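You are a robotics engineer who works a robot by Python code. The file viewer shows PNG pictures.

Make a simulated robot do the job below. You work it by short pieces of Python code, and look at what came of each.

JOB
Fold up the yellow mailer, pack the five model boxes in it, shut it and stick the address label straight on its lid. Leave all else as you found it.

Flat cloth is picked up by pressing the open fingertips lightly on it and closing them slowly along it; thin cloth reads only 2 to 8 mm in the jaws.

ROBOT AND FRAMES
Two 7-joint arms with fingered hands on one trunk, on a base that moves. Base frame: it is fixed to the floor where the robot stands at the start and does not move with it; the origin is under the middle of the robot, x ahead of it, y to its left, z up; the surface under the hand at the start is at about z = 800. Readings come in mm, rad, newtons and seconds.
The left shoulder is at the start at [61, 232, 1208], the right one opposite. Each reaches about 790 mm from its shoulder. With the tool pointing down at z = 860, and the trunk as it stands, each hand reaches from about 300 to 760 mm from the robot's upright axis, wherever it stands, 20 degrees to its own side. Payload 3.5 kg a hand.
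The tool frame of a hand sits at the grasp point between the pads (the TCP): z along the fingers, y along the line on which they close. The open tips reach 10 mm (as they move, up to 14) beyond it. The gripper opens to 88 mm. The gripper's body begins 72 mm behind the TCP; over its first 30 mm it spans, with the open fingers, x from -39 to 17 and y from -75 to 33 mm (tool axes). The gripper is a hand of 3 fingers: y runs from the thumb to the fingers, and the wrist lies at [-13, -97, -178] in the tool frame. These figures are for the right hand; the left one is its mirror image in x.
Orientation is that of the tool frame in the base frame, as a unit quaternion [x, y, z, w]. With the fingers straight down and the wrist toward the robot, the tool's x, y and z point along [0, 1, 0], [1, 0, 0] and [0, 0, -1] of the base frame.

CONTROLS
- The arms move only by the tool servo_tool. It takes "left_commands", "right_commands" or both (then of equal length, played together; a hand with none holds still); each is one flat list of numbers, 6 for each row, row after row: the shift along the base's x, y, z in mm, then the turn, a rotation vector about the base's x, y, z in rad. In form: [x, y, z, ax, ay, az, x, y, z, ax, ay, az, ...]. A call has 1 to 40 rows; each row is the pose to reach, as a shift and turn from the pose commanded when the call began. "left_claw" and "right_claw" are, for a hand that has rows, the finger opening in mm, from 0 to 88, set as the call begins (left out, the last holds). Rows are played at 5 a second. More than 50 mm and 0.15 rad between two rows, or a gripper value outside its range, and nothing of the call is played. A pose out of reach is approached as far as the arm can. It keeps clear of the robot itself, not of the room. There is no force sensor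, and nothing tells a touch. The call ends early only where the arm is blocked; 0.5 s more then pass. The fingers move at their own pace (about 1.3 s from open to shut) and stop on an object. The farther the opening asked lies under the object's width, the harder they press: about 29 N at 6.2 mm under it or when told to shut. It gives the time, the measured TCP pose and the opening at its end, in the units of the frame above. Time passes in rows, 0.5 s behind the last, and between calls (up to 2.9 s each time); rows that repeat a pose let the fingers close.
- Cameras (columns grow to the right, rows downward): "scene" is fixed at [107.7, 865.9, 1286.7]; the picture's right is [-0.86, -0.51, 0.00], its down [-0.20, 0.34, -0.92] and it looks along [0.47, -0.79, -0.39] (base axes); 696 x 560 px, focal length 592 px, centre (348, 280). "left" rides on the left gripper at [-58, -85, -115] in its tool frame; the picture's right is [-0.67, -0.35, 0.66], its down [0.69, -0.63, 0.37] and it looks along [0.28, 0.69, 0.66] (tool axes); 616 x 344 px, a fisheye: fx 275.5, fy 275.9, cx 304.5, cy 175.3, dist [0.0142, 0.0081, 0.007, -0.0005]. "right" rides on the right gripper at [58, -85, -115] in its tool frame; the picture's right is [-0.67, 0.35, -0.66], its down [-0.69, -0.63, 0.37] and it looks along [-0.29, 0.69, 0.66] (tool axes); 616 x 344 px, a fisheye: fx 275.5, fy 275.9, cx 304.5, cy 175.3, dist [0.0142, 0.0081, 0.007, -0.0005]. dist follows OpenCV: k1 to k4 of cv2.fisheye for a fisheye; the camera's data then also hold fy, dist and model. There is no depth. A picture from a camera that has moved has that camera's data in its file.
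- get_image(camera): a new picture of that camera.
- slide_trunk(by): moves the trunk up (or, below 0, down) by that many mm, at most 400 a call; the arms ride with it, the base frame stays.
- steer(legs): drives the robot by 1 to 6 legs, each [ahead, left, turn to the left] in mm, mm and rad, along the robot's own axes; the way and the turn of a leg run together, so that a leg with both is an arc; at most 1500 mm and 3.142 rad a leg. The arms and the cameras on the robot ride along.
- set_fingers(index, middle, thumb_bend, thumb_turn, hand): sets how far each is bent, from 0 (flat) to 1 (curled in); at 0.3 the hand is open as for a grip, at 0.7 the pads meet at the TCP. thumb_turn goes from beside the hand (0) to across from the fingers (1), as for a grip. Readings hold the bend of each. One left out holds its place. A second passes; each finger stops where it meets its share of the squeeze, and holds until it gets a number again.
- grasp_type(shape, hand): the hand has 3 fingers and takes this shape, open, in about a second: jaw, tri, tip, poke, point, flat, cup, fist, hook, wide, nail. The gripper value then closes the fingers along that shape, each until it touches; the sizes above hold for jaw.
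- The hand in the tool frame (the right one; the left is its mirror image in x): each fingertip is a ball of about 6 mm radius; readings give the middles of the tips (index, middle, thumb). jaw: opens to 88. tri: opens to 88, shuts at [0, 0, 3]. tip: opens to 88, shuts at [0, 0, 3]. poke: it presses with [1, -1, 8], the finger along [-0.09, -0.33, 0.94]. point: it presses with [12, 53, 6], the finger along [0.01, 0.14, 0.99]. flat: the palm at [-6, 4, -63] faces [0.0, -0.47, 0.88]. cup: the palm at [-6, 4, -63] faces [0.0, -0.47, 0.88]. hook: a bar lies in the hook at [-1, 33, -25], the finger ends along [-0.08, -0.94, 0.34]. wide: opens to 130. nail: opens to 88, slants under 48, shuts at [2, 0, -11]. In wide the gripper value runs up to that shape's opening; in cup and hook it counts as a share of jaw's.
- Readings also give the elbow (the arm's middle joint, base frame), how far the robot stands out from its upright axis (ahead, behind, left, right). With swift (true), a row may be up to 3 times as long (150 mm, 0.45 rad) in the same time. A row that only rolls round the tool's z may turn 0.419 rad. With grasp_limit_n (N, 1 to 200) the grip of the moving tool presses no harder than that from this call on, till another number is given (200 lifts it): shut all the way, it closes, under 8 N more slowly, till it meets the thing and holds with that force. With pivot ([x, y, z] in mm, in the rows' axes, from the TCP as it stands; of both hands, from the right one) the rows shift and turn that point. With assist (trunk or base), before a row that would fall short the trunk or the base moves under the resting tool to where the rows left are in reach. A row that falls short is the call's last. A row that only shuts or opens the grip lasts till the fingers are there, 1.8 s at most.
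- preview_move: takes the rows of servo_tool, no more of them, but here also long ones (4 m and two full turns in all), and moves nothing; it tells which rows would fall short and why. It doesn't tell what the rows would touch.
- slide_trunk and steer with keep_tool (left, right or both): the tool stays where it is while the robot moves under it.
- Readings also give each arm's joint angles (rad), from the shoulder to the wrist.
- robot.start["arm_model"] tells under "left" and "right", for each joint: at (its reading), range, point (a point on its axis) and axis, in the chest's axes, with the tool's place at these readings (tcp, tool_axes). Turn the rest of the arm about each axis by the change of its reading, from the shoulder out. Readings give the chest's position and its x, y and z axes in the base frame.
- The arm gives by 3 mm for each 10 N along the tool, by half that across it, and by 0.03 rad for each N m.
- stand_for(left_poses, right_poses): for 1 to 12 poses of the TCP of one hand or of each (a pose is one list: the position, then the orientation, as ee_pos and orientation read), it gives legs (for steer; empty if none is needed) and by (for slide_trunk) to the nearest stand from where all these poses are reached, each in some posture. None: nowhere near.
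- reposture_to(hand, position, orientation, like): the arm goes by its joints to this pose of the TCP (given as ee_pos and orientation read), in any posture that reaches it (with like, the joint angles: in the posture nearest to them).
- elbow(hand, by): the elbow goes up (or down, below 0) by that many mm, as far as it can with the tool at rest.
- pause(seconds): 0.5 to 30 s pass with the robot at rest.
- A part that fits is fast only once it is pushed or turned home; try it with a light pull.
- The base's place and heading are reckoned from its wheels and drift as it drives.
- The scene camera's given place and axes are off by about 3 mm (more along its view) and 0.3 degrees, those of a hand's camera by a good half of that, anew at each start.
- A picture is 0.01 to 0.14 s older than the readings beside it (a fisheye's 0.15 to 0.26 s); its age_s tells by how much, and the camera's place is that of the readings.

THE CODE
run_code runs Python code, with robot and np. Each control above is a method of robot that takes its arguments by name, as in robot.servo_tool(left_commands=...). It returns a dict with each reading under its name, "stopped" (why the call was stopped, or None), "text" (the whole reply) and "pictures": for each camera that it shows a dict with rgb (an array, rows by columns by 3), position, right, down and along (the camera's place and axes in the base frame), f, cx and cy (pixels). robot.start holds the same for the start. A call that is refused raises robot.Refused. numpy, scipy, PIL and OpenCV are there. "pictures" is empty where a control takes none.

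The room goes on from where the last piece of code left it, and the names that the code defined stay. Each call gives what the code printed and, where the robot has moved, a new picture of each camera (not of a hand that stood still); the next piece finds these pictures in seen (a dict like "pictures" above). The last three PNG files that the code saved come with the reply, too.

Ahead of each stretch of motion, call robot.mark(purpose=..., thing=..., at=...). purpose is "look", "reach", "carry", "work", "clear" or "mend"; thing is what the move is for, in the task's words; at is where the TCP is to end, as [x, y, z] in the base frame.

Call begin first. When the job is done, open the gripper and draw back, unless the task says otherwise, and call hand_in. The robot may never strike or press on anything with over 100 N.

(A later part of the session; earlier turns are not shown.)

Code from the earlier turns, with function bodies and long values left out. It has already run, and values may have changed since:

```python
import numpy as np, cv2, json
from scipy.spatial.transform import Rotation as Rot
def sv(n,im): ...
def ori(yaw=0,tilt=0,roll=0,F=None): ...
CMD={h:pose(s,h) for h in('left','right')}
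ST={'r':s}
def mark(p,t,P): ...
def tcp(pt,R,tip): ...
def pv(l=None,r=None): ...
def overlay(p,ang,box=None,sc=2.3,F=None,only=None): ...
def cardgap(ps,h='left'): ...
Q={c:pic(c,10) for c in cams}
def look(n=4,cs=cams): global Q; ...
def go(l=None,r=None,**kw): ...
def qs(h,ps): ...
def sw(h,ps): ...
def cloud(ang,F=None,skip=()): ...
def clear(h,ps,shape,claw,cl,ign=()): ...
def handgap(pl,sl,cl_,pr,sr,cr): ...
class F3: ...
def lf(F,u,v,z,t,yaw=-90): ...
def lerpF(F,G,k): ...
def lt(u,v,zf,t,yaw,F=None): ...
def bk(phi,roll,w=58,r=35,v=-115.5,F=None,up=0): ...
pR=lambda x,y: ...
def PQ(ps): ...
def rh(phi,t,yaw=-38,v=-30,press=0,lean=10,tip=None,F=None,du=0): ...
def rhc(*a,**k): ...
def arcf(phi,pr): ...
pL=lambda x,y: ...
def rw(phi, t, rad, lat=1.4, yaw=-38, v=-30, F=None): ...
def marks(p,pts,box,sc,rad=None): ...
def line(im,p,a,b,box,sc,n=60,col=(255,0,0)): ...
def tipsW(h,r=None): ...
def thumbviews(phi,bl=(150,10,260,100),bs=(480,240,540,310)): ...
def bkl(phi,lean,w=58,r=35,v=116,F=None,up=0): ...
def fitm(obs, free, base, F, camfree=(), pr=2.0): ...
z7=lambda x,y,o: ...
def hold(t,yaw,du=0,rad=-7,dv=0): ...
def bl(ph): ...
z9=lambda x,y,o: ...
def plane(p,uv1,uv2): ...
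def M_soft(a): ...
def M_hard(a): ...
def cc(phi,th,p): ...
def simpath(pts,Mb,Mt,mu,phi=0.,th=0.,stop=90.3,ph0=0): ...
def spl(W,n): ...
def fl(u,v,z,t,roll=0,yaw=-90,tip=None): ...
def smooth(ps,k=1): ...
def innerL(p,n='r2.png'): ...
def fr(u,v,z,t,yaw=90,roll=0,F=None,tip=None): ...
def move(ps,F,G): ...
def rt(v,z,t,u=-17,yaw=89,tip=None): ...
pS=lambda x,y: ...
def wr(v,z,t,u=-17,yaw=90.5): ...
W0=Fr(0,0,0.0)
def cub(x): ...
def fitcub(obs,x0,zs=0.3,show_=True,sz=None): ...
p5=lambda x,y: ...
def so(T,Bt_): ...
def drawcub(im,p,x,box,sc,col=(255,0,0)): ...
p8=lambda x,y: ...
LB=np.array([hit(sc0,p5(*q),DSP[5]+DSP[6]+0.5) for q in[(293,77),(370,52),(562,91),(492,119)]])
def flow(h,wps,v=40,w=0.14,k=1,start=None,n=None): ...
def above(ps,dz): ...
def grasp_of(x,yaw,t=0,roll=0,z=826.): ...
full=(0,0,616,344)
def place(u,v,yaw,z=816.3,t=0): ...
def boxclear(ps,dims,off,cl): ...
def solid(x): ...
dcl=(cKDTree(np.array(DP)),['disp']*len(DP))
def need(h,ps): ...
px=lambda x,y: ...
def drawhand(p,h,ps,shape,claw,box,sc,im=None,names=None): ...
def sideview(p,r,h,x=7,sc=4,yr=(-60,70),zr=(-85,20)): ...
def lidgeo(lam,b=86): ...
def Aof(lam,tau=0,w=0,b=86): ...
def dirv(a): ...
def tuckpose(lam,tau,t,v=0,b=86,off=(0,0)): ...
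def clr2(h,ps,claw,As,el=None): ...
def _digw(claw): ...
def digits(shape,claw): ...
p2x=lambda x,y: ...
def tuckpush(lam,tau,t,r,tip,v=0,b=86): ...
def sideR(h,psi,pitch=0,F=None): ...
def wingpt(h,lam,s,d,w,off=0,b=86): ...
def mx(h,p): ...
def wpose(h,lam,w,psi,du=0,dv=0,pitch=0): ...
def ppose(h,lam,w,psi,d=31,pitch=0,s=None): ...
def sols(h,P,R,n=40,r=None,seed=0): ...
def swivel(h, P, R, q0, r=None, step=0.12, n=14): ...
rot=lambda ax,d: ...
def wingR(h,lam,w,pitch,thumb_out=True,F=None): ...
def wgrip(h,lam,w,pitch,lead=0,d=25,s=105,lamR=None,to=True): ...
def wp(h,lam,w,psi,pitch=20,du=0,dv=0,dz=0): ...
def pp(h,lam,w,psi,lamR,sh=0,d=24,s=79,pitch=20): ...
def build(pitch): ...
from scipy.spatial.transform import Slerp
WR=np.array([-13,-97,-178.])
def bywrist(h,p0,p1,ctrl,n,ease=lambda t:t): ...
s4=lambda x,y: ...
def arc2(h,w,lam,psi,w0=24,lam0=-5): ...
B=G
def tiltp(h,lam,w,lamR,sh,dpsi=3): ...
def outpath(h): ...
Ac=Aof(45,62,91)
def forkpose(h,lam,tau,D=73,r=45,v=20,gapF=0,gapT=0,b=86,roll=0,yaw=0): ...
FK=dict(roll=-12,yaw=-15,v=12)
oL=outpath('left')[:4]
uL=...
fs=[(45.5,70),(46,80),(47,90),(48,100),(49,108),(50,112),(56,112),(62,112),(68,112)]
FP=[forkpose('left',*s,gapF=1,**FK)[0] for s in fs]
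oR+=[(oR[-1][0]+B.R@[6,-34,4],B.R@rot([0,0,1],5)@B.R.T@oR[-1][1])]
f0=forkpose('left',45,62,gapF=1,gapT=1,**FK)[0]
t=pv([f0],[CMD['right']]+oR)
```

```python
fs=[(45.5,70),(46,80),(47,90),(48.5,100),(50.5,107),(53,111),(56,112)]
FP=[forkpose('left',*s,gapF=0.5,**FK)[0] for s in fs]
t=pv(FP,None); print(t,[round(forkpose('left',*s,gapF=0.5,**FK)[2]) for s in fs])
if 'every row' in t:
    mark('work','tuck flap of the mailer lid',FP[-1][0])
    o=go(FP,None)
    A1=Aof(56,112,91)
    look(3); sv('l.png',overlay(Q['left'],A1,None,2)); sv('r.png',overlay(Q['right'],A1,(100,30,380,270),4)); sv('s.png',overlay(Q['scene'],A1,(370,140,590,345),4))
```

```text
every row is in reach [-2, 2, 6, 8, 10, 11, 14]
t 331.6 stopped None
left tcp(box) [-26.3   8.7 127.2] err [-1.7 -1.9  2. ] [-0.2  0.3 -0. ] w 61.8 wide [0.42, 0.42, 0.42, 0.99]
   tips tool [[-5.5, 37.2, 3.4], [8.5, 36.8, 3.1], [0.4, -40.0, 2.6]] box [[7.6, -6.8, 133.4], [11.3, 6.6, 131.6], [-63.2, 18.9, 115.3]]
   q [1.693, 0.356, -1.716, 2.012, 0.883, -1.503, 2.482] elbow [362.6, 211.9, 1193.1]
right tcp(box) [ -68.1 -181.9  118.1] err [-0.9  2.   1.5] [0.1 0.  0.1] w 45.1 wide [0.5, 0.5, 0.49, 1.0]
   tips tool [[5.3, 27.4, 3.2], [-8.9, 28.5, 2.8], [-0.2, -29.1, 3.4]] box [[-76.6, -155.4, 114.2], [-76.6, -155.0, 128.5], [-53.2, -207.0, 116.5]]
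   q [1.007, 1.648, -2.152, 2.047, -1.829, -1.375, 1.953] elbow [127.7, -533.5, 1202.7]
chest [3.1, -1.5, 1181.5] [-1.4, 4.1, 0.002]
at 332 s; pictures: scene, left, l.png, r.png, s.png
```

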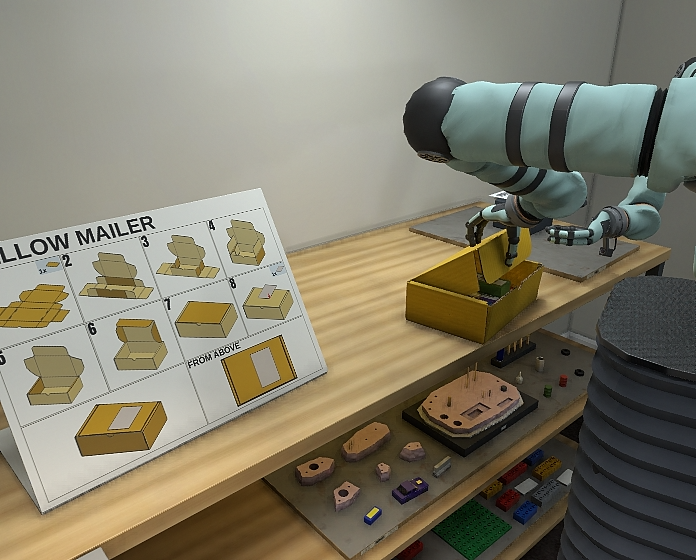

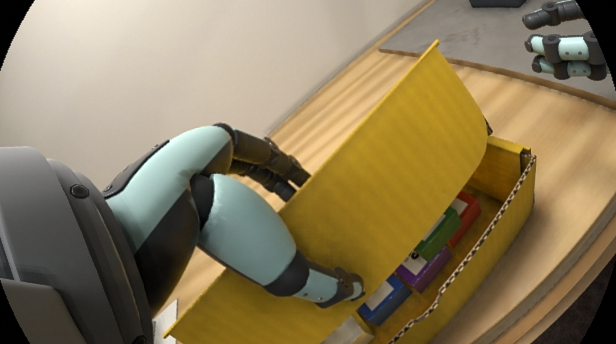

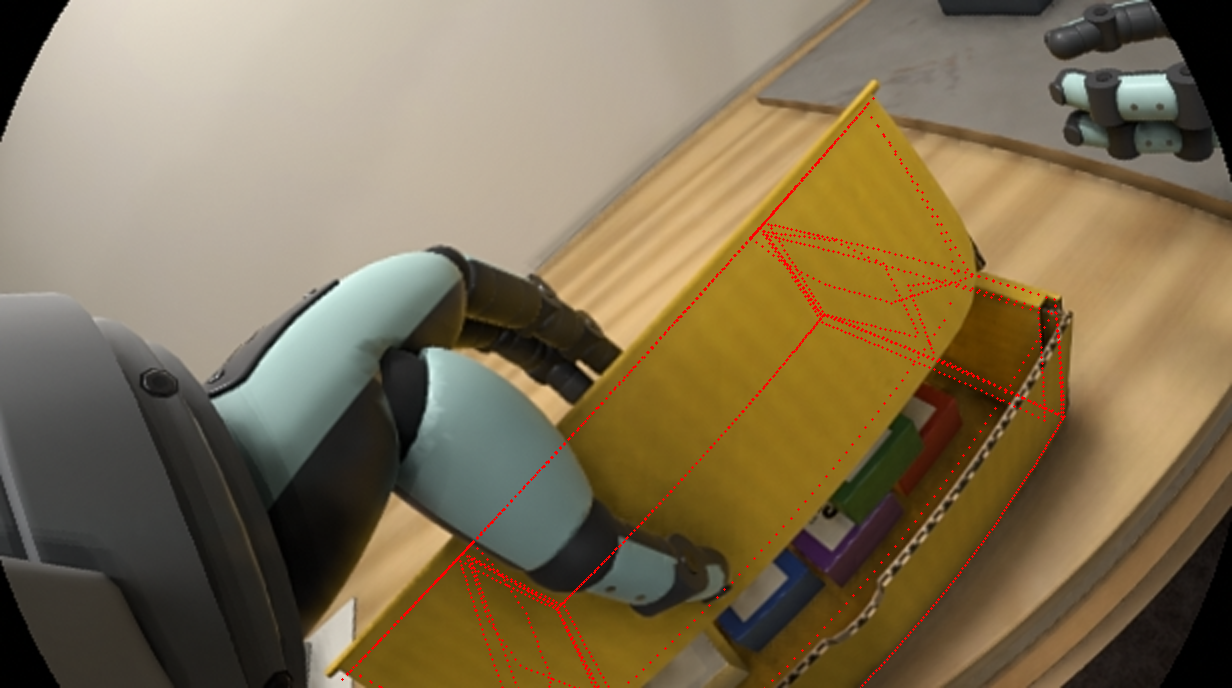

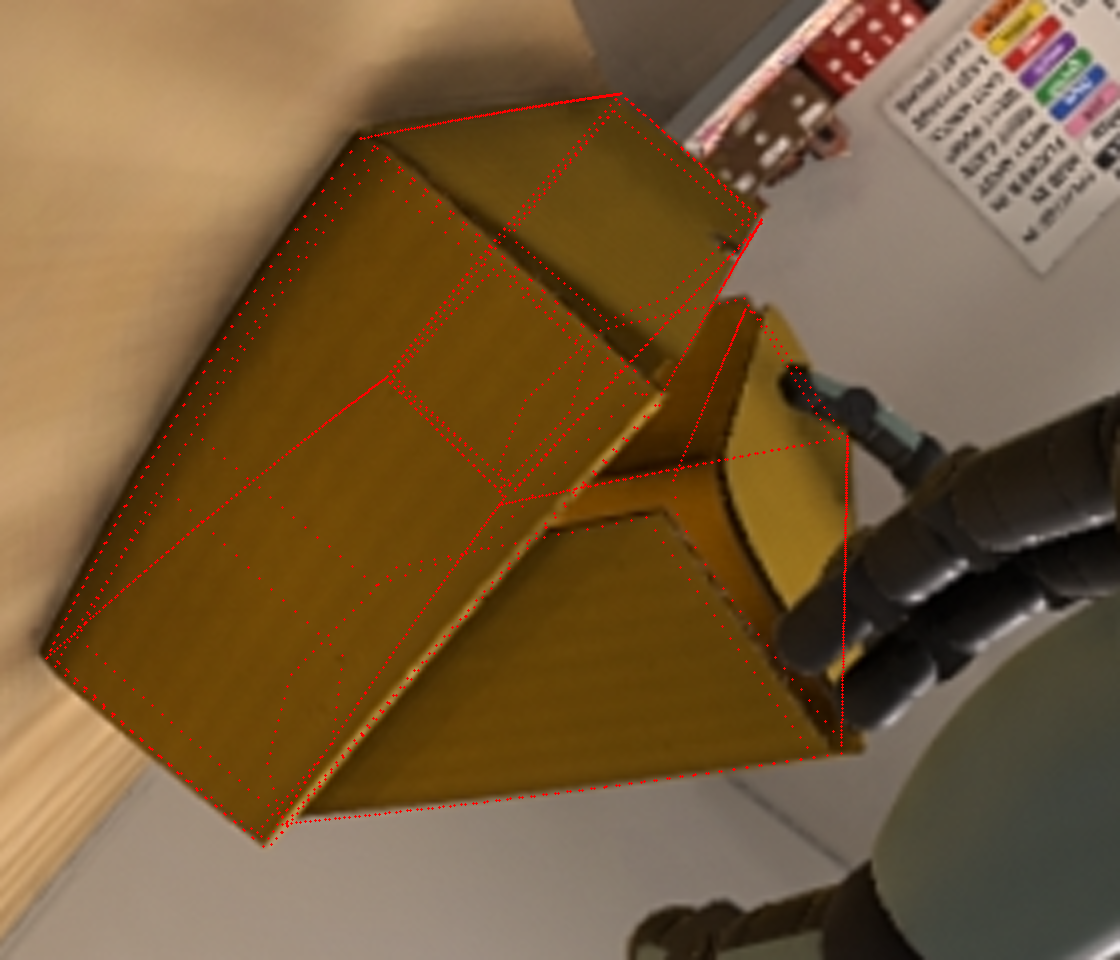

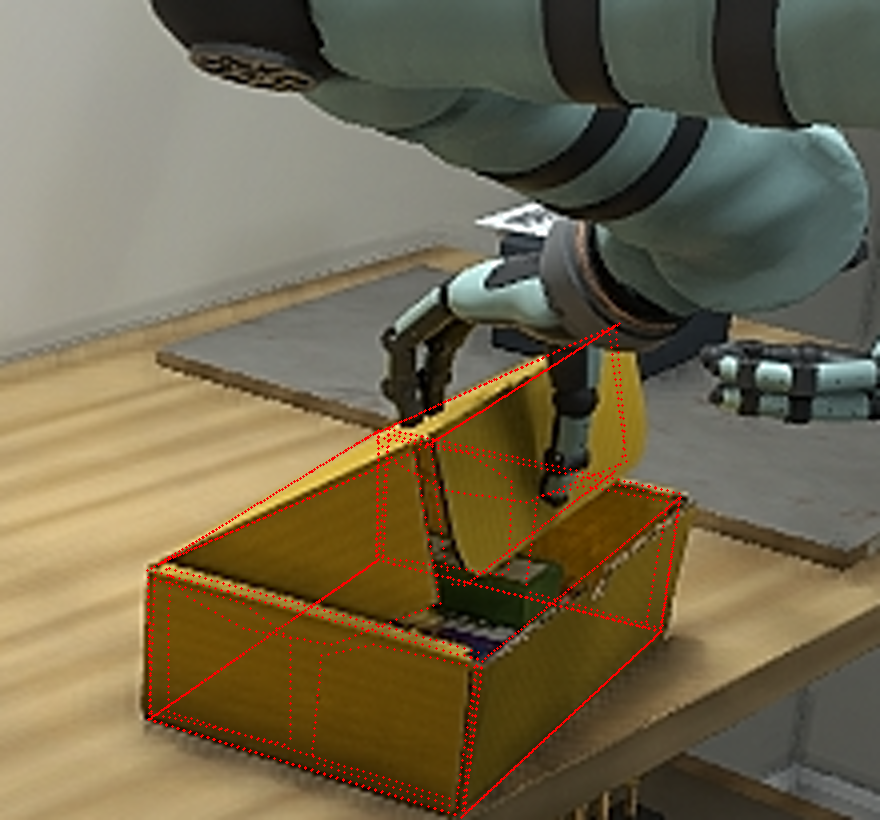

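```python
def lidpress(h,lam,s,t,tip,v=12,roll=-12,yaw=-15,gap=0.5,b=86):
    H,C=lidgeo(lam,b); Fp=H+s*dirv(lam)+(7.5+gap)*dirv(lam-90)
    R=B.R@rot([0,-1,0],t)@B.R.T@ori(yaw,0,roll,B)
    return tcp(B.w(Fp[0],v,Fp[1]),R,mx(h,tip))
fs=[(60,112),(64,112),(68,111)]
F1=[forkpose('left',*s,gapF=0.5,**FK) for s in fs]; print([(round(f[1]),round(f[2])) for f in F1])
sF=F1[-1][1]; vF=B.l(F1[-1][0][0]+F1[-1][0][1]@mx('left',(-2,36.5,2.5)))[1]
F2=[lidpress('left',l,sF+ds,t,(-2,36.5,2.5),v=vF) for l,t,ds in((72,15,1),(77,8,2),(82,3,3),(87,-2,3),(90,-5,3),(91.5,-6,3))]
ps=[f[0] for f in F1]+F2
for p in ps: print(np.round(B.l(p[0]),1),[np.round(B.l(p[0]+p[1]@mx('left',t)),1).tolist() for t in([-9,36.5,3],[0,-38,2])])
t=pv(ps,None); print(t)
if 'every row' in t:
    mark('work','lid of the mailer',ps[-1][0])
    o=go(ps,None)
    A1=Aof(90,95,91)
    look(3); sv('l.png',overlay(Q['left'],A1,None,2,only=['lid','f','pR','pL'])); sv('r.png',marks(Q['right'],[],(100,30,380,270),4)); sv('s.png',overlay(Q['scene'],A1,(370,200,590,345),5,only=['lid','f','pR','pL','sL']))
```

```text
[(92, 18), (92, 22), (93, 26)]
[-28.   10.6 117.6] [[9.0, 9.1, 124.7], [-62.4, 20.0, 104.3]]
[-30.8  10.6 109.9] [[5.6, 9.1, 119.5], [-64.2, 20.0, 94.2]]
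[-33.9  10.6 102.1] [[1.7, 9.1, 114.4], [-66.0, 20.0, 84.0]]
[-39.6  10.6 103.4] [[-2.2, 9.1, 108.4], [-74.6, 20.0, 92.0]]
[-43.9  10.6 100.3] [[-6.2, 9.1, 100.7], [-80.1, 20.0, 93.2]]
[-47.2  10.6  95.5] [[-9.6, 9.1, 92.7], [-83.8, 20.0, 91.7]]
[-48.4  10.6  90.4] [[-11.2, 9.1, 84.3], [-85.3, 20.0, 89.7]]
[-48.7  10.6  87.3] [[-11.9, 9.1, 79.2], [-85.6, 20.0, 88.5]]
[-48.8  10.6  85.4] [[-12.1, 9.1, 76.7], [-85.6, 20.0, 87.3]]
every row is in reach
Traceback (most recent call last):
  File "code237", line 14, in <module>
    o=go(ps,None)
  File "code55", line 6, in go
    o=_go(l,r,**kw)
  File "code7", line 51, in go
    o=robot.servo_tool(**kw); ST['r']=o; LOG.append(o)
Refused: row 4 steps farther than a row can; nothing moved
at 332 s; pictures: scene
```

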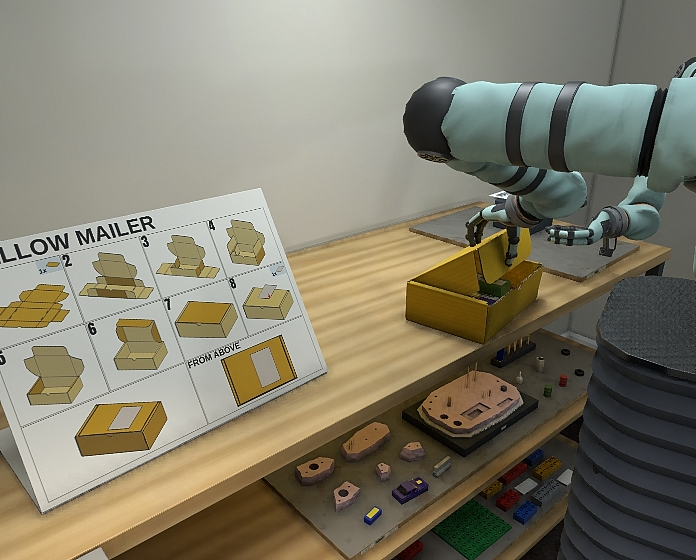

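```python
F2=[lidpress('left',l,sF+ds,t,(-2,36.5,2.5),v=vF) for l,t,ds in((71.5,22.5,0),(75,16,1),(79,9,2),(83,3,3),(87,-2,3),(90,-5,3),(91.5,-6,3))]
ps=[f[0] for f in F1]+F2
for p in ps: print([np.round(B.l(p[0]+p[1]@mx('left',t)),1).tolist() for t in([-9,36.5,3],[0,-38,2])])
t=pv(ps,None); print(t)
if 'every row' in t:
    mark('work','lid of the mailer',ps[-1][0])
    o=go(ps,None)
    A1=Aof(90,95,91)
    look(3); sv('l.png',overlay(Q['left'],A1,None,2,only=['lid','f','pR','pL'])); sv('r.png',marks(Q['right'],[],(100,30,380,270),4)); sv('s.png',overlay(Q['scene'],A1,(370,200,590,345),5,only=['lid','f','pR','pL','sL']))
```

```text
[[9.0, 9.1, 124.7], [-62.4, 20.0, 104.3]]
[[5.6, 9.1, 119.5], [-64.2, 20.0, 94.2]]
[[1.7, 9.1, 114.4], [-66.0, 20.0, 84.0]]
[[-0.8, 9.1, 109.1], [-70.4, 20.0, 83.4]]
[[-4.0, 9.1, 103.9], [-76.1, 20.0, 86.2]]
[[-7.2, 9.1, 97.6], [-80.9, 20.0, 88.8]]
[[-9.9, 9.1, 91.1], [-84.2, 20.0, 90.0]]
[[-11.2, 9.1, 84.3], [-85.3, 20.0, 89.7]]
[[-11.9, 9.1, 79.2], [-85.6, 20.0, 88.5]]
[[-12.1, 9.1, 76.7], [-85.6, 20.0, 87.3]]
every row is in reach
t 334.4 stopped None
left tcp(box) [-47.1   9.3  87.2] err [ 1.7 -1.3  1.8] [-0.3 -0.3 -0. ] w 62.3 wide [0.43, 0.45, 0.41, 0.99]
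   tips tool [[-5.8, 35.4, 4.1], [8.9, 32.6, 3.1], [-0.1, -37.0, 2.9]] box [[-15.0, -6.2, 81.3], [-14.1, 8.6, 79.0], [-83.1, 18.2, 87.9]]
   q [1.609, 0.375, -1.663, 1.899, 1.096, -1.237, 2.224] elbow [363.9, 224.7, 1171.4]
right tcp(box) [ -67.8 -181.7  118. ] err [-0.6  2.2  1.4] [0.1 0.  0.1] w 45.1 wide [0.5, 0.5, 0.49, 1.0]
   tips tool [[5.3, 27.4, 3.2], [-8.9, 28.5, 2.8], [-0.2, -29.1, 3.4]] box [[-76.3, -155.2, 114.1], [-76.3, -154.9, 128.4], [-52.9, -206.9, 116.4]]
   q [1.004, 1.642, -2.152, 2.044, -1.827, -1.379, 1.951] elbow [127.7, -533.5, 1202.7]
chest [2.2, -1.3, 1182.9] [-1.4, 4.1, 0.002]
at 334 s; pictures: scene, left, l.png, r.png, s.png
```

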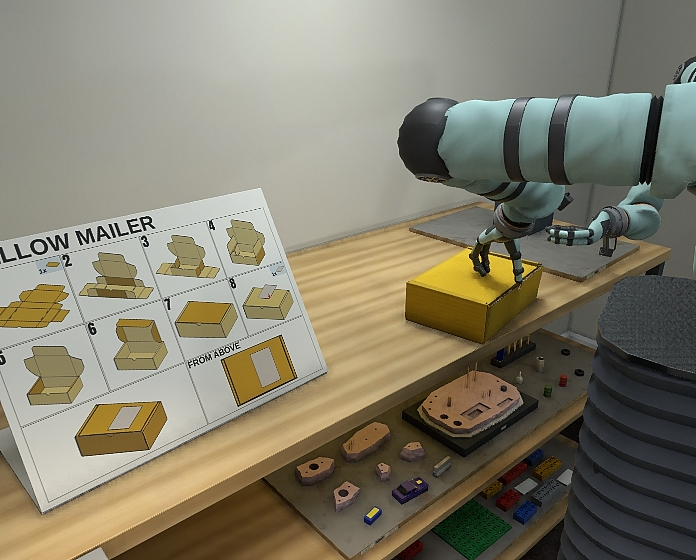

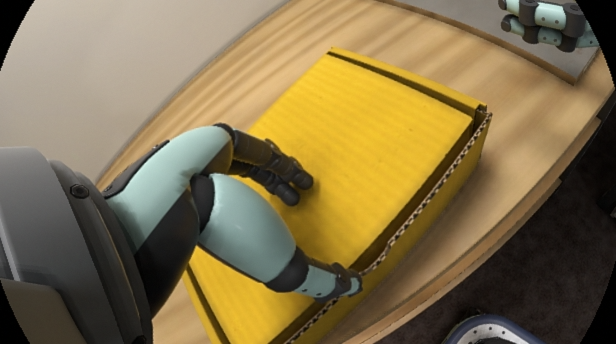

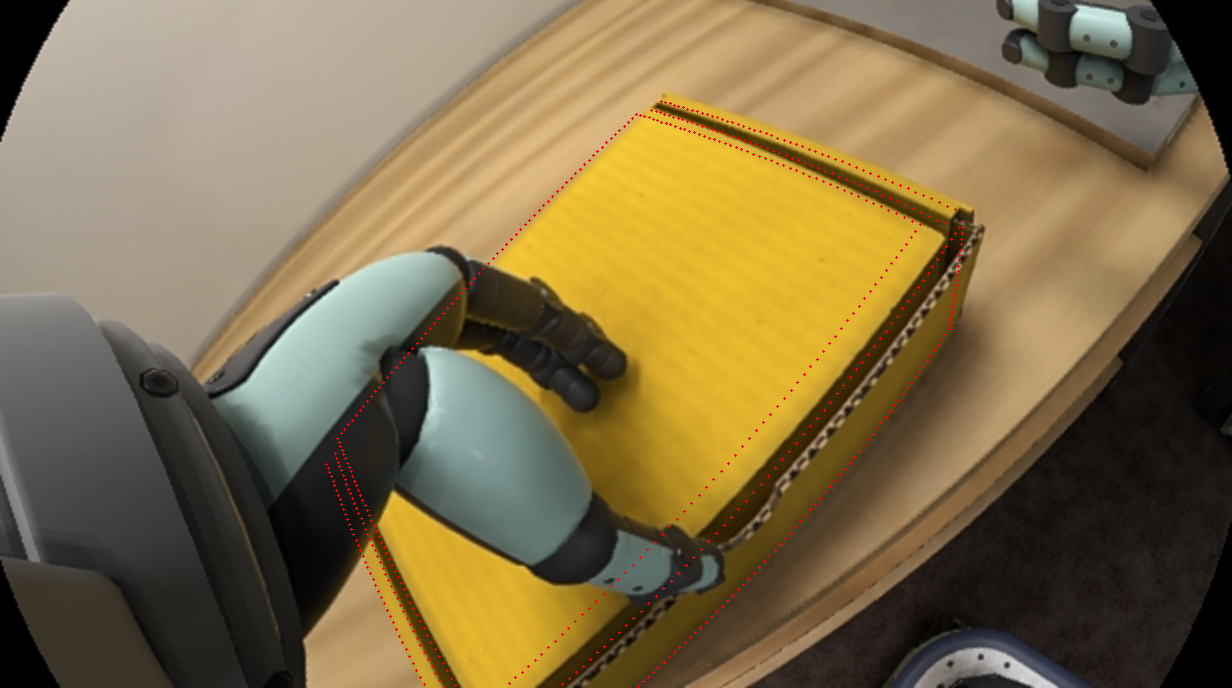

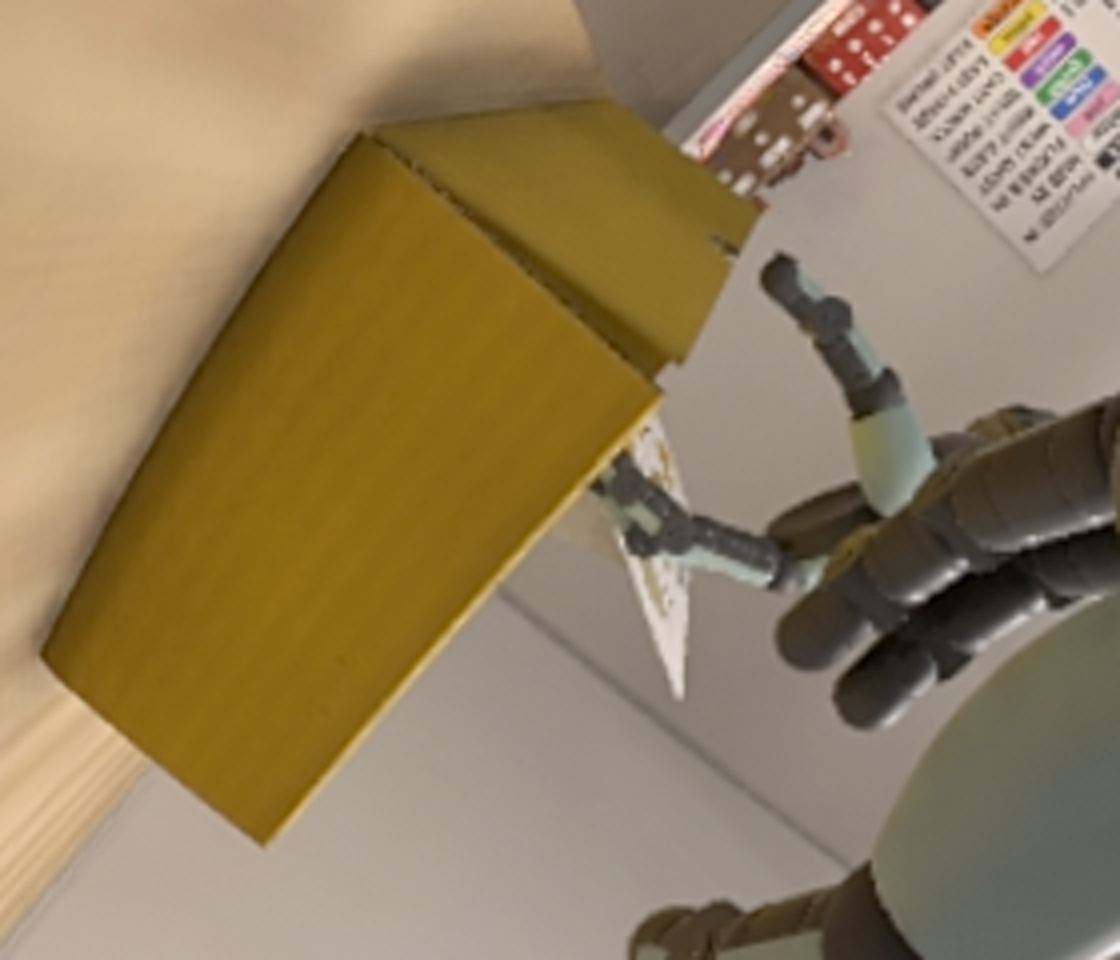

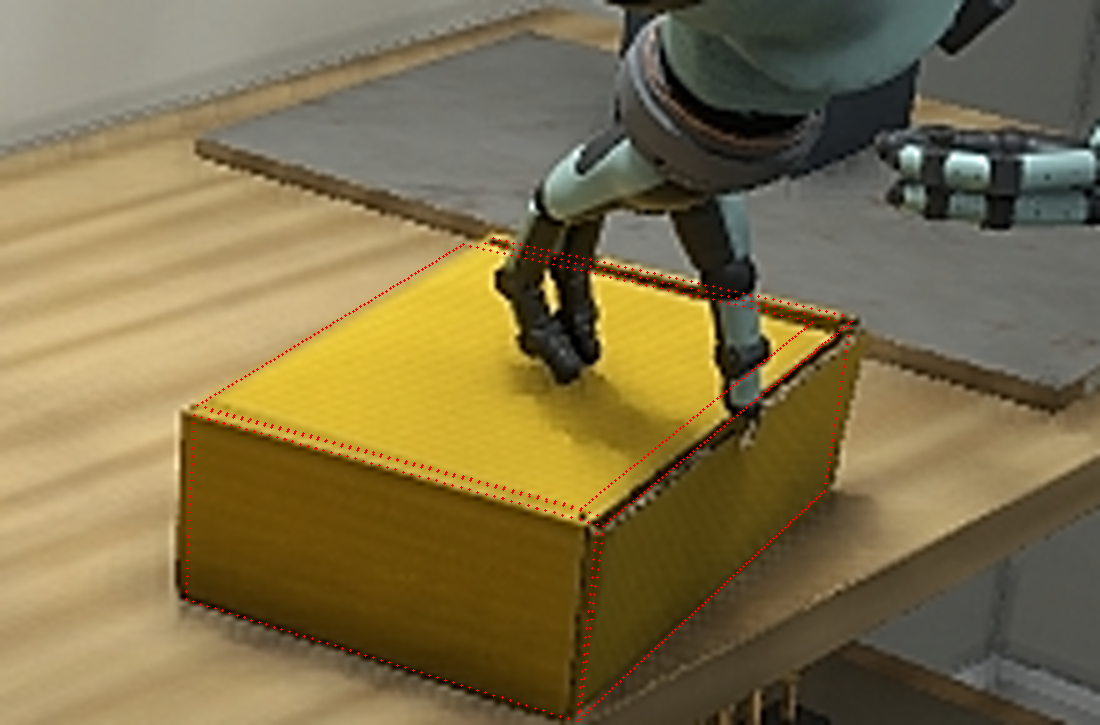

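```python
def fake(by):
    k=-by/188; p=np.radians(5.9+16.3*k); r=dict(ST['r']); r['chest position']=[3+84*k,0,1184-209.5*k]
    r['chest axes']=[[np.cos(p),0,-np.sin(p)],[0,1,0],[np.sin(p),0,np.cos(p)]]; return r
aD=np.radians(-15.1); ea=np.array([np.cos(aD),np.sin(aD),0]); eb=np.array([-np.sin(aD),np.cos(aD),0])
LC=LB.mean(0); print(LC,(LB-LC)@ea,(LB-LC)@eb)
pinchpt=LC+ea*(57.5-14)+eb*(38-14)
def pickp(t=61,hd=-105): return tcp(pinchpt,ori(hd,t,0,W0),(0,0,2.5))
def layp(t=58): return tcp(B.w(-43.5,-44,95),ori(90,t,0,B),(0,0,2.5))
for by in(-130,-160,-190):
    r=fake(by); p=pickp(); S=sols('right',*p,n=30,r=r)
    a=[s for s in S if s[1][5]<0 and s[1][1]<2.2]; b=[s for s in S if s[1][5]>=0 and s[1][1]<2.2]
    print(by,'pick',*[(round(x[0][0],2),np.round(x[0][1],1).tolist(),np.round(x[0][2]).tolist()) if x else None for x in(a,b)],np.round(p[0]+p[1]@WR))
    if a:
        for k,q,e in swivel('right',*p,a[0][1],r=r)[::3]: print('      ',k,np.round(q,2),np.round(e))
for by in(0,-80,-160):
    r=fake(by); p=layp(); S=sols('right',*p,n=30,r=r)
    a=[s for s in S if s[1][5]<0 and s[1][1]<2.2]; b=[s for s in S if s[1][5]>=0 and s[1][1]<2.2]
    print(by,'lay',*[(round(x[0][0],2),np.round(x[0][1],1).tolist(),np.round(x[0][2]).tolist()) if x else None for x in(a,b)],np.round(p[0]+p[1]@WR))
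    if a:
        for k,q,e in swivel('right',*p,a[0][1],r=r)[::3]: print('      ',k,np.round(q,2),np.round(e))
print(need('right',[pickp()]))
```

```text
[ 496.64224217 -674.02360509  884.87405585] [ 57.93968645  58.48590962 -56.91527936 -59.51031671] [ 38.51805987 -37.98072014 -38.07592053  37.53858081]
-130 pick (0.96, [0.9, 0.6, 0.4, 1.0, -0.9, -1.8, 1.9], [318.0, -364.0, 848.0]) (0.72, [1.0, 0.5, 0.6, 1.0, 1.0, 1.6, -2.3], [330.0, -338.0, 845.0]) [ 585. -461.  888.]
       -12 [ 1.55  0.23  1.83  1.03 -2.86 -1.05  2.17] [ 407. -243.  941.]
       -9 [ 1.39  0.21  1.52  1.03 -2.44 -1.09  1.97] [ 391. -251.  904.]
       -6 [ 1.2   0.26  1.13  1.03 -1.91 -1.25  1.82] [ 366. -277.  867.]
       -3 [ 1.04  0.38  0.75  1.02 -1.4  -1.5   1.8 ] [ 340. -318.  847.]
       0 [ 0.94  0.56  0.38  1.01 -0.9  -1.78  1.9 ] [ 318. -364.  848.]
       3 [ 0.9   0.75  0.03  1.01 -0.41 -2.06  2.1 ] [ 305. -405.  868.]
       6 [ 0.92  0.92 -0.31  1.01  0.09 -2.3   2.36] [ 300. -435.  899.]
       9 [ 1.02  1.07 -0.69  1.02  0.57 -2.48  2.64] [ 303. -453.  937.]
       12 [ 1.2   1.18 -1.14  1.03  1.01 -2.56  2.89] [ 313. -459.  978.]
-160 pick (0.99, [0.9, 0.6, 0.4, 1.2, -0.9, -1.8, 1.8], [324.0, -372.0, 810.0]) (0.61, [1.7, 0.2, 1.9, 1.2, -0.3, 0.9, -1.5], [428.0, -224.0, 928.0]) [ 585. -461.  888.]
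       -12 [ 1.64  0.2   1.79  1.19 -2.86 -0.92  2.06] [ 424. -225.  917.]
       -9 [ 1.44  0.19  1.46  1.19 -2.36 -0.99  1.8 ] [ 405. -238.  869.]
       -6 [ 1.24  0.25  1.1   1.19 -1.83 -1.19  1.64] [ 379. -271.  829.]
       -3 [ 1.06  0.4   0.73  1.18 -1.34 -1.48  1.64] [ 349. -319.  807.]
       0 [ 0.95  0.59  0.4   1.17 -0.85 -1.79  1.77] [ 324. -372.  810.]
       3 [ 0.9   0.8   0.08  1.17 -0.37 -2.09  1.99] [ 307. -418.  833.]
       6 [ 0.91  0.99 -0.23  1.17  0.11 -2.36  2.28] [ 299. -450.  868.]
       9 [ 1.    1.15 -0.56  1.17  0.59 -2.57  2.6 ] [ 299. -470.  908.]
       12 [ 1.17  1.27 -0.96  1.18  1.03 -2.7   2.9 ] [ 306. -477.  952.]
-190 pick (1.04, [1.0, 0.6, 0.4, 1.3, -0.8, -1.8, 1.7], [332.0, -383.0, 778.0]) (0.61, [1.8, 0.2, 1.9, 1.3, -0.4, 0.8, -1.5], [447.0, -212.0, 922.0]) [ 585. -461.  888.]
       -13 [ 1.73  0.18  1.75  1.31 -2.86 -0.82  1.95] [ 441. -213.  895.]
       -10 [ 1.57  0.17  1.5   1.32 -2.43 -0.88  1.7 ] [ 428. -224.  853.]
       -7 [ 1.35  0.23  1.17  1.31 -1.91 -1.07  1.51] [ 403. -255.  806.]
       -4 [ 1.15  0.37  0.82  1.3  -1.42 -1.37  1.48] [ 371. -306.  776.]
       -1 [ 1.    0.57  0.5   1.3  -0.95 -1.7   1.59] [ 341. -364.  773.]
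       2 [ 0.92  0.79  0.21  1.29 -0.48 -2.03  1.81] [ 318. -416.  794.]
       5 [ 0.91  0.99 -0.07  1.29 -0.   -2.32  2.11] [ 305. -454.  829.]
       8 [ 0.96  1.17 -0.35  1.29  0.48 -2.57  2.45] [ 299. -477.  870.]
       11 [ 1.08  1.31 -0.69  1.3   0.94 -2.76  2.79] [ 301. -489.  912.]
       14 [ 1.25  1.4  -1.    1.31  1.23 -2.84  3.  ] [ 306. -490.  945.]
0 lay (0.27, [0.1, 0.3, 0.2, 1.7, 2.6, -1.9, -0.8], [73.0, -340.0, 898.0]) (0.85, [0.1, 0.7, -0.2, 1.7, -1.2, 1.5, 1.1], [76.0, -422.0, 943.0]) [ 358. -376.  908.]
       -7 [ 0.3  -0.12  0.69  1.67  2.85 -2.86 -0.04] [ 121. -215.  890.]
       -4 [ 0.22 -0.02  0.54  1.67  2.64 -2.5  -0.36] [ 103. -245.  885.]
       -1 [ 0.12  0.23  0.26  1.66  2.57 -2.03 -0.73] [  78. -313.  890.]
       2 [ 0.09  0.55 -0.05  1.66  2.68 -1.61 -1.08] [  71. -394.  924.]
-80 lay (0.26, [0.1, 0.4, 0.2, 2.0, 2.6, -1.7, -0.6], [86.0, -368.0, 814.0]) (0.49, [0.1, 0.9, -0.1, 2.0, -1.0, 1.2, 1.3], [87.0, -473.0, 897.0]) [ 358. -376.  908.]
       -6 [ 0.38 -0.09  0.68  2.04  2.85 -2.63  0.14] [ 145. -222.  792.]
       -3 [ 0.25  0.11  0.48  2.04  2.64 -2.17 -0.26] [ 114. -282.  790.]
       0 [ 0.14  0.42  0.25  2.03  2.6  -1.71 -0.63] [  86. -368.  814.]
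       3 [ 0.09  0.78  0.01  2.02  2.74 -1.32 -1.02] [  83. -451.  872.]
-160 lay (0.21, [0.2, 1.9, -0.4, 2.3, -2.3, -1.1, -2.1], [170.0, -527.0, 1065.0]) (0.23, [-0.0, 1.6, 0.0, 2.3, -0.1, 0.9, 0.9], [134.0, -540.0, 985.0]) [ 358. -376.  908.]
       -5 [-0.02  1.48  0.07  2.29 -2.86 -0.92 -1.65] [ 127. -539.  961.]
       -2 [-0.01  1.77 -0.09  2.29 -2.44 -1.01 -2.02] [ 156. -534. 1039.]
       1 [ 0.38  1.89 -0.55  2.31 -2.28 -1.08 -2.15] [ 173. -526. 1070.]
       4 [ 0.88  1.91 -1.07  2.34 -2.29 -1.09 -2.17] [ 176. -524. 1075.]
       7 [ 1.37  1.91 -1.59  2.34 -2.31 -1.1  -2.18] [ 178. -523. 1077.]
       10 [ 1.87  1.91 -2.12  2.33 -2.34 -1.1  -2.18] [ 180. -522. 1080.]
       13 [ 2.29  1.89 -2.57  2.31 -2.34 -1.11 -2.2 ] [ 182. -520. 1085.]
['49.0', '-150.0']
at 334 s; pictures: scene
```

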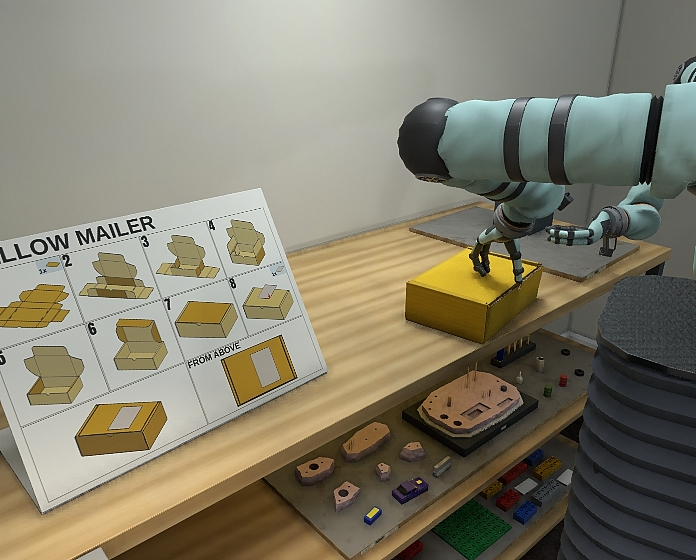

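```python
Acl={**Aof(90,92,90,b=88),'f':86}; clc=cloud(Acl)
midR=(np.array([505,-510,935.]),ori(-72,48,0,W0))
print(np.degrees(np.linalg.norm(Rot.from_matrix(midR[1]@CMD['right'][1].T).as_rotvec())),np.round(midR[0]+midR[1]@WR))
aR=bywrist('right',CMD['right'],midR,[np.array([250,-450,965.]),np.array([330,-350,985.])],19)
for p,c,d,e in zip(aR,clear('right',aR,'wide',45,clc),sw('right',aR),clear('right',aR,'wide',45,dcl)): print(np.round(p[0]),np.round(p[0]+p[1]@WR),d,c,e)
wL=(B.w(-15,150,165),B.R@rot([0,-1,0],2)@B.R.T@ori(-25,0,-14,B))
aL=flow('left',[above(CMD['left'],30),(B.w(-35,60,150),wL[1]),wL],v=25,w=0.1)
print(len(aL),pv(aL,aR)); print(np.round(qs('right',aR)[[4,9,14,-1]],2)); print(min(x[0] for x in handgap(aL,'wide',61,aR,'wide',45)))
```

```text
145.02523041518268 [ 432. -326.  982.]
[ 351. -320.  937.] [ 199. -454.  936.] 366.0 (67, 'ix2', 'sR') (224, 'wrist', 'disp')
[ 373. -332.  955.] [ 209. -451.  941.] 365.0 (88, 'ix2', 'sR') (216, 'wrist', 'disp')
[ 393. -345.  972.] [ 219. -447.  946.] 364.0 (110, 'ix2', 'pR') (210, 'wrist', 'disp')
[ 412. -359.  987.] [ 230. -441.  951.] 363.0 (128, 'palm1', 'sR') (204, 'wrist', 'disp')
[ 430. -374. 1000.] [ 241. -435.  955.] 362.0 (142, 'cam', 'sR') (199, 'wrist', 'disp')
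[ 445. -389. 1010.] [ 253. -428.  959.] 361.0 (137, 'cam', 'sR') (195, 'wrist', 'disp')
[ 459. -404. 1018.] [ 264. -420.  962.] 362.0 (132, 'cam', 'pR') (192, 'wrist', 'disp')
[ 471. -419. 1024.] [ 276. -411.  966.] 363.0 (125, 'cam', 'sR') (190, 'th1', 'disp')
[ 481. -434. 1027.] [ 289. -402.  969.] 364.0 (119, 'cam', 'pR') (183, 'th1', 'disp')
[ 489. -448. 1028.] [ 301. -393.  972.] 367.0 (114, 'cam', 'pR') (176, 'th1', 'disp')
[ 495. -461. 1026.] [ 315. -384.  974.] 371.0 (109, 'cam', 'pR') (168, 'th1', 'disp')
[ 500. -473. 1021.] [ 328. -375.  976.] 376.0 (105, 'cam', 'pR') (159, 'th1', 'disp')
[ 503. -484. 1015.] [ 342. -366.  978.] 382.0 (102, 'cam', 'pR') (149, 'th1', 'disp')
[ 506. -493. 1006.] [ 356. -358.  980.] 389.0 (99, 'cam', 'pR') (140, 'th1', 'disp')
[ 507. -500.  995.] [ 370. -350.  981.] 397.0 (96, 'cam', 'pR') (131, 'th1', 'disp')
[ 507. -505.  982.] [ 385. -343.  982.] 407.0 (94, 'cam', 'sR') (122, 'th1', 'disp')
[ 506. -509.  967.] [ 400. -336.  982.] 418.0 (91, 'wrist', 'pR') (115, 'th1', 'disp')
[ 506. -510.  952.] [ 416. -331.  982.] 429.0 (87, 'wrist', 'pR') (110, 'th1', 'disp')
[ 505. -510.  935.] [ 432. -326.  982.] 442.0 (83, 'wrist', 'pR') (96, 'md1', 'disp')
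8 every row is in reach
[[ 0.97  1.63 -1.9   2.04 -1.15 -1.68  2.23]
 [ 0.91  1.54 -1.61  2.02 -0.41 -1.92  2.41]
 [ 0.78  1.33 -1.23  1.88  0.28 -2.2   2.61]
 [ 0.68  1.08 -0.9   1.66  0.68 -2.41  2.78]]
156
at 334 s; pictures: scene
```

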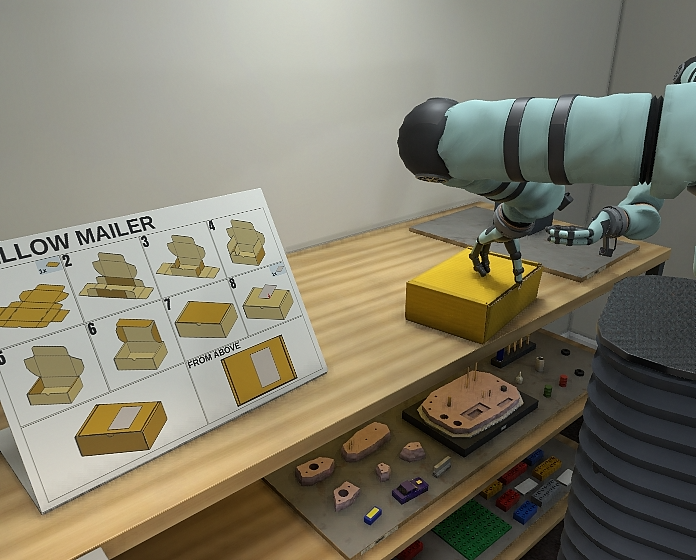

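```python
midR=(np.array([548,-560,925.]),ori(-92,54,0,W0))
aR=flow('right',[(np.array([430,-440,935.]),ori(-25,52,22,W0)),midR],v=40,w=0.145,k=2)
c1=clear('right',aR,'wide',45,clc); c2=clear('right',aR,'wide',45,dcl)
for p,c,d,e in zip(aR,c1,sw('right',aR),c2): print(np.round(p[0]),np.round(p[0]+p[1]@WR),d,c,e)
t=pv(aL,aR); print(len(aL),t); print(np.round(qs('right',aR)[[4,9,14,-1]],2))
```

```text
[ 335. -318.  918.] [ 189. -459.  923.] 375.0 (56, 'ix1', 'sR') (228, 'wrist', 'disp')
[ 343. -328.  919.] [ 189. -460.  915.] 381.0 (66, 'ix1', 'pR') (224, 'wrist', 'disp')
[ 350. -337.  921.] [ 188. -459.  909.] 385.0 (76, 'ix1', 'pR') (221, 'wrist', 'disp')
[ 358. -347.  922.] [ 188. -458.  905.] 387.0 (87, 'ix1', 'pR') (218, 'wrist', 'disp')
[ 365. -357.  923.] [ 189. -455.  903.] 387.0 (98, 'ix1', 'pR') (215, 'wrist', 'disp')
[ 373. -366.  925.] [ 190. -452.  902.] 386.0 (109, 'ix1', 'pR') (207, 'th1', 'disp')
[ 380. -376.  926.] [ 192. -449.  904.] 384.0 (120, 'ix1', 'pR') (199, 'th1', 'disp')
[ 388. -386.  927.] [ 195. -445.  907.] 380.0 (132, 'ix1', 'sR') (192, 'th1', 'disp')
[ 395. -395.  929.] [ 198. -441.  912.] 376.0 (128, 'cam', 'f') (185, 'th1', 'disp')
[ 403. -405.  930.] [ 203. -438.  919.] 371.0 (122, 'cam', 'sR') (178, 'th1', 'disp')
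[ 410. -415.  931.] [ 208. -435.  928.] 365.0 (119, 'cam', 'sR') (171, 'th1', 'disp')
[ 418. -424.  933.] [ 215. -433.  938.] 360.0 (118, 'cam', 'sR') (164, 'th1', 'disp')
[ 426. -434.  934.] [ 223. -429.  947.] 355.0 (117, 'cam', 'sR') (153, 'md1', 'disp')
[ 435. -445.  934.] [ 235. -422.  955.] 351.0 (114, 'cam', 'sR') (142, 'md1', 'disp')
[ 446. -456.  934.] [ 250. -409.  960.] 350.0 (108, 'cam', 'pR') (131, 'md1', 'disp')
[ 457. -467.  933.] [ 270. -393.  962.] 353.0 (101, 'cam', 'pR') (122, 'md1', 'disp')
[ 468. -479.  932.] [ 295. -379.  963.] 362.0 (96, 'cam', 'pR') (113, 'md1', 'disp')
[ 480. -491.  931.] [ 322. -366.  964.] 376.0 (92, 'cam', 'pR') (105, 'md1', 'disp')
[ 491. -502.  930.] [ 354. -356.  963.] 396.0 (90, 'cam', 'pR') (97, 'md1', 'disp')
[ 502. -514.  929.] [ 388. -350.  962.] 421.0 (87, 'wrist', 'sR') (89, 'md1', 'disp')
[ 514. -525.  928.] [ 424. -346.  960.] 451.0 (80, 'wrist', 'sR') (83, 'md1', 'disp')
[ 525. -537.  927.] [ 462. -346.  958.] 484.0 (76, 'wrist', 'pR') (77, 'md1', 'disp')
[ 537. -548.  926.] [ 502. -350.  955.] 520.0 (78, 'wrist', 'sR') (71, 'md1', 'disp')
[ 548. -560.  925.] [ 542. -359.  951.] 558.0 (95, 'wrist', 'sR') (67, 'md1', 'disp')
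8 every row is in reach
[[ 0.82  1.56 -1.99  1.94 -1.33 -1.77  2.6 ]
 [ 0.    0.   -0.    0.   -0.   -0.    0.  ]
 [ 0.06  1.5  -0.73  2.08 -0.46 -1.36  2.84]
 [ 0.8   0.64 -0.5   0.9   0.06 -2.17  2.48]]
at 334 s; pictures: scene
```

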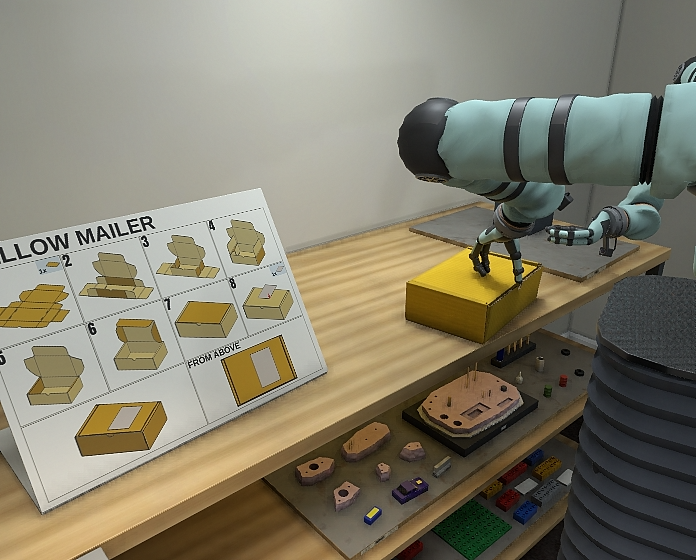

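```python
S=Slerp([0,1],Rot.from_matrix([CMD['right'][1],midR[1]])); n=int(np.ceil(np.linalg.norm(Rot.from_matrix(midR[1]@CMD['right'][1].T).as_rotvec())/0.146))
aR=[(CMD['right'][0]*(1-t)+midR[0]*t+np.array([15,10,62])*4*t*(1-t),S(t).as_matrix()) for t in np.linspace(0,1,n+1)[1:]]
c1=clear('right',aR,'wide',45,clc); c2=clear('right',aR,'wide',45,dcl)
wz=[(p[0]+p[1]@WR)[2] for p in aR]; print(n,np.round(wz),[c[0] for c in c1],min(c[0] for c in c2),sw('right',aR))
t=pv(aL,aR); print(t); print(np.round(qs('right',aR)[[4,9,14,-1]],2))
if 'every row' in t and min(wz)>895 and min(c[0] for c in c1)>35:
    mark('reach','address label',pickp()[0])
    o=go(aL,aR,rc=40)
    look(3); sv('l.png',overlay(Q['left'],Acl,None,2,only=['lid','f','pR','pL'])); sv('r.png',marks(Q['right'],LB,full,2)); sv('s.png',overlay(Q['scene'],Acl,(370,170,590,345),5,only=['lid','f','pR','pL','sL']))
```

```text
19 [926. 921. 915. 910. 905. 902. 899. 898. 898. 899. 902. 906. 911. 916. 923. 930. 938. 945. 951.] [62, 75, 90, 100, 109, 118, 109, 98, 87, 69, 55, 46, 39, 37, 38, 42, 51, 70, 95] 67 [369. 370. 371. 372. 373. 375. 377. 381. 387. 395. 405. 417. 431. 448. 466. 487. 509. 533. 558.]
every row is in reach
[[ 0.78  1.51 -1.85  2.   -1.07 -1.93  2.16]
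 [ 0.6   1.29 -1.36  1.9  -0.39 -2.25  2.37]
 [ 0.59  0.95 -0.86  1.54  0.03 -2.35  2.47]
 [ 0.83  0.69 -0.63  0.9   0.22 -2.23  2.56]]
t 338.7 stopped None
left tcp(box) [-16.  150.2 166.1] err [-1.   0.2  1.1] [0. 0. 0.] w 64.1 wide [0.42, 0.42, 0.41, 0.99]
   tips tool [[-5.8, 35.4, 4.1], [9.1, 35.6, 4.2], [-0.1, -37.0, 2.9]] box [[13.4, 129.2, 164.5], [19.8, 142.2, 161.1], [-49.8, 165.0, 162.1]]
   q [1.648, 0.958, -1.641, 2.204, 1.058, -0.916, 1.747] elbow [323.2, 383.1, 1234.4]
right tcp(box) [ 179.7 -409.2  123.1] err [ 2.   2.  -1.9] [-0.3  0.   0.1] w 38.6 wide [0.51, 0.52, 0.53, 1.0]
   tips tool [[4.3, 26.3, 4.4], [-8.6, 26.5, 2.8], [0.3, -27.5, 3.2]] box [[185.4, -427.8, 141.9], [172.4, -427.6, 143.0], [179.1, -395.8, 98.9]]
   q [0.806, 0.682, -0.597, 0.929, 0.194, -2.244, 2.557] elbow [261.2, -384.6, 1020.3]
chest [5.4, 1.2, 1183.3] [-1.4, 4.1, 0.002]
at 339 s; pictures: scene, right, left, l.png, r.png, s.png
```

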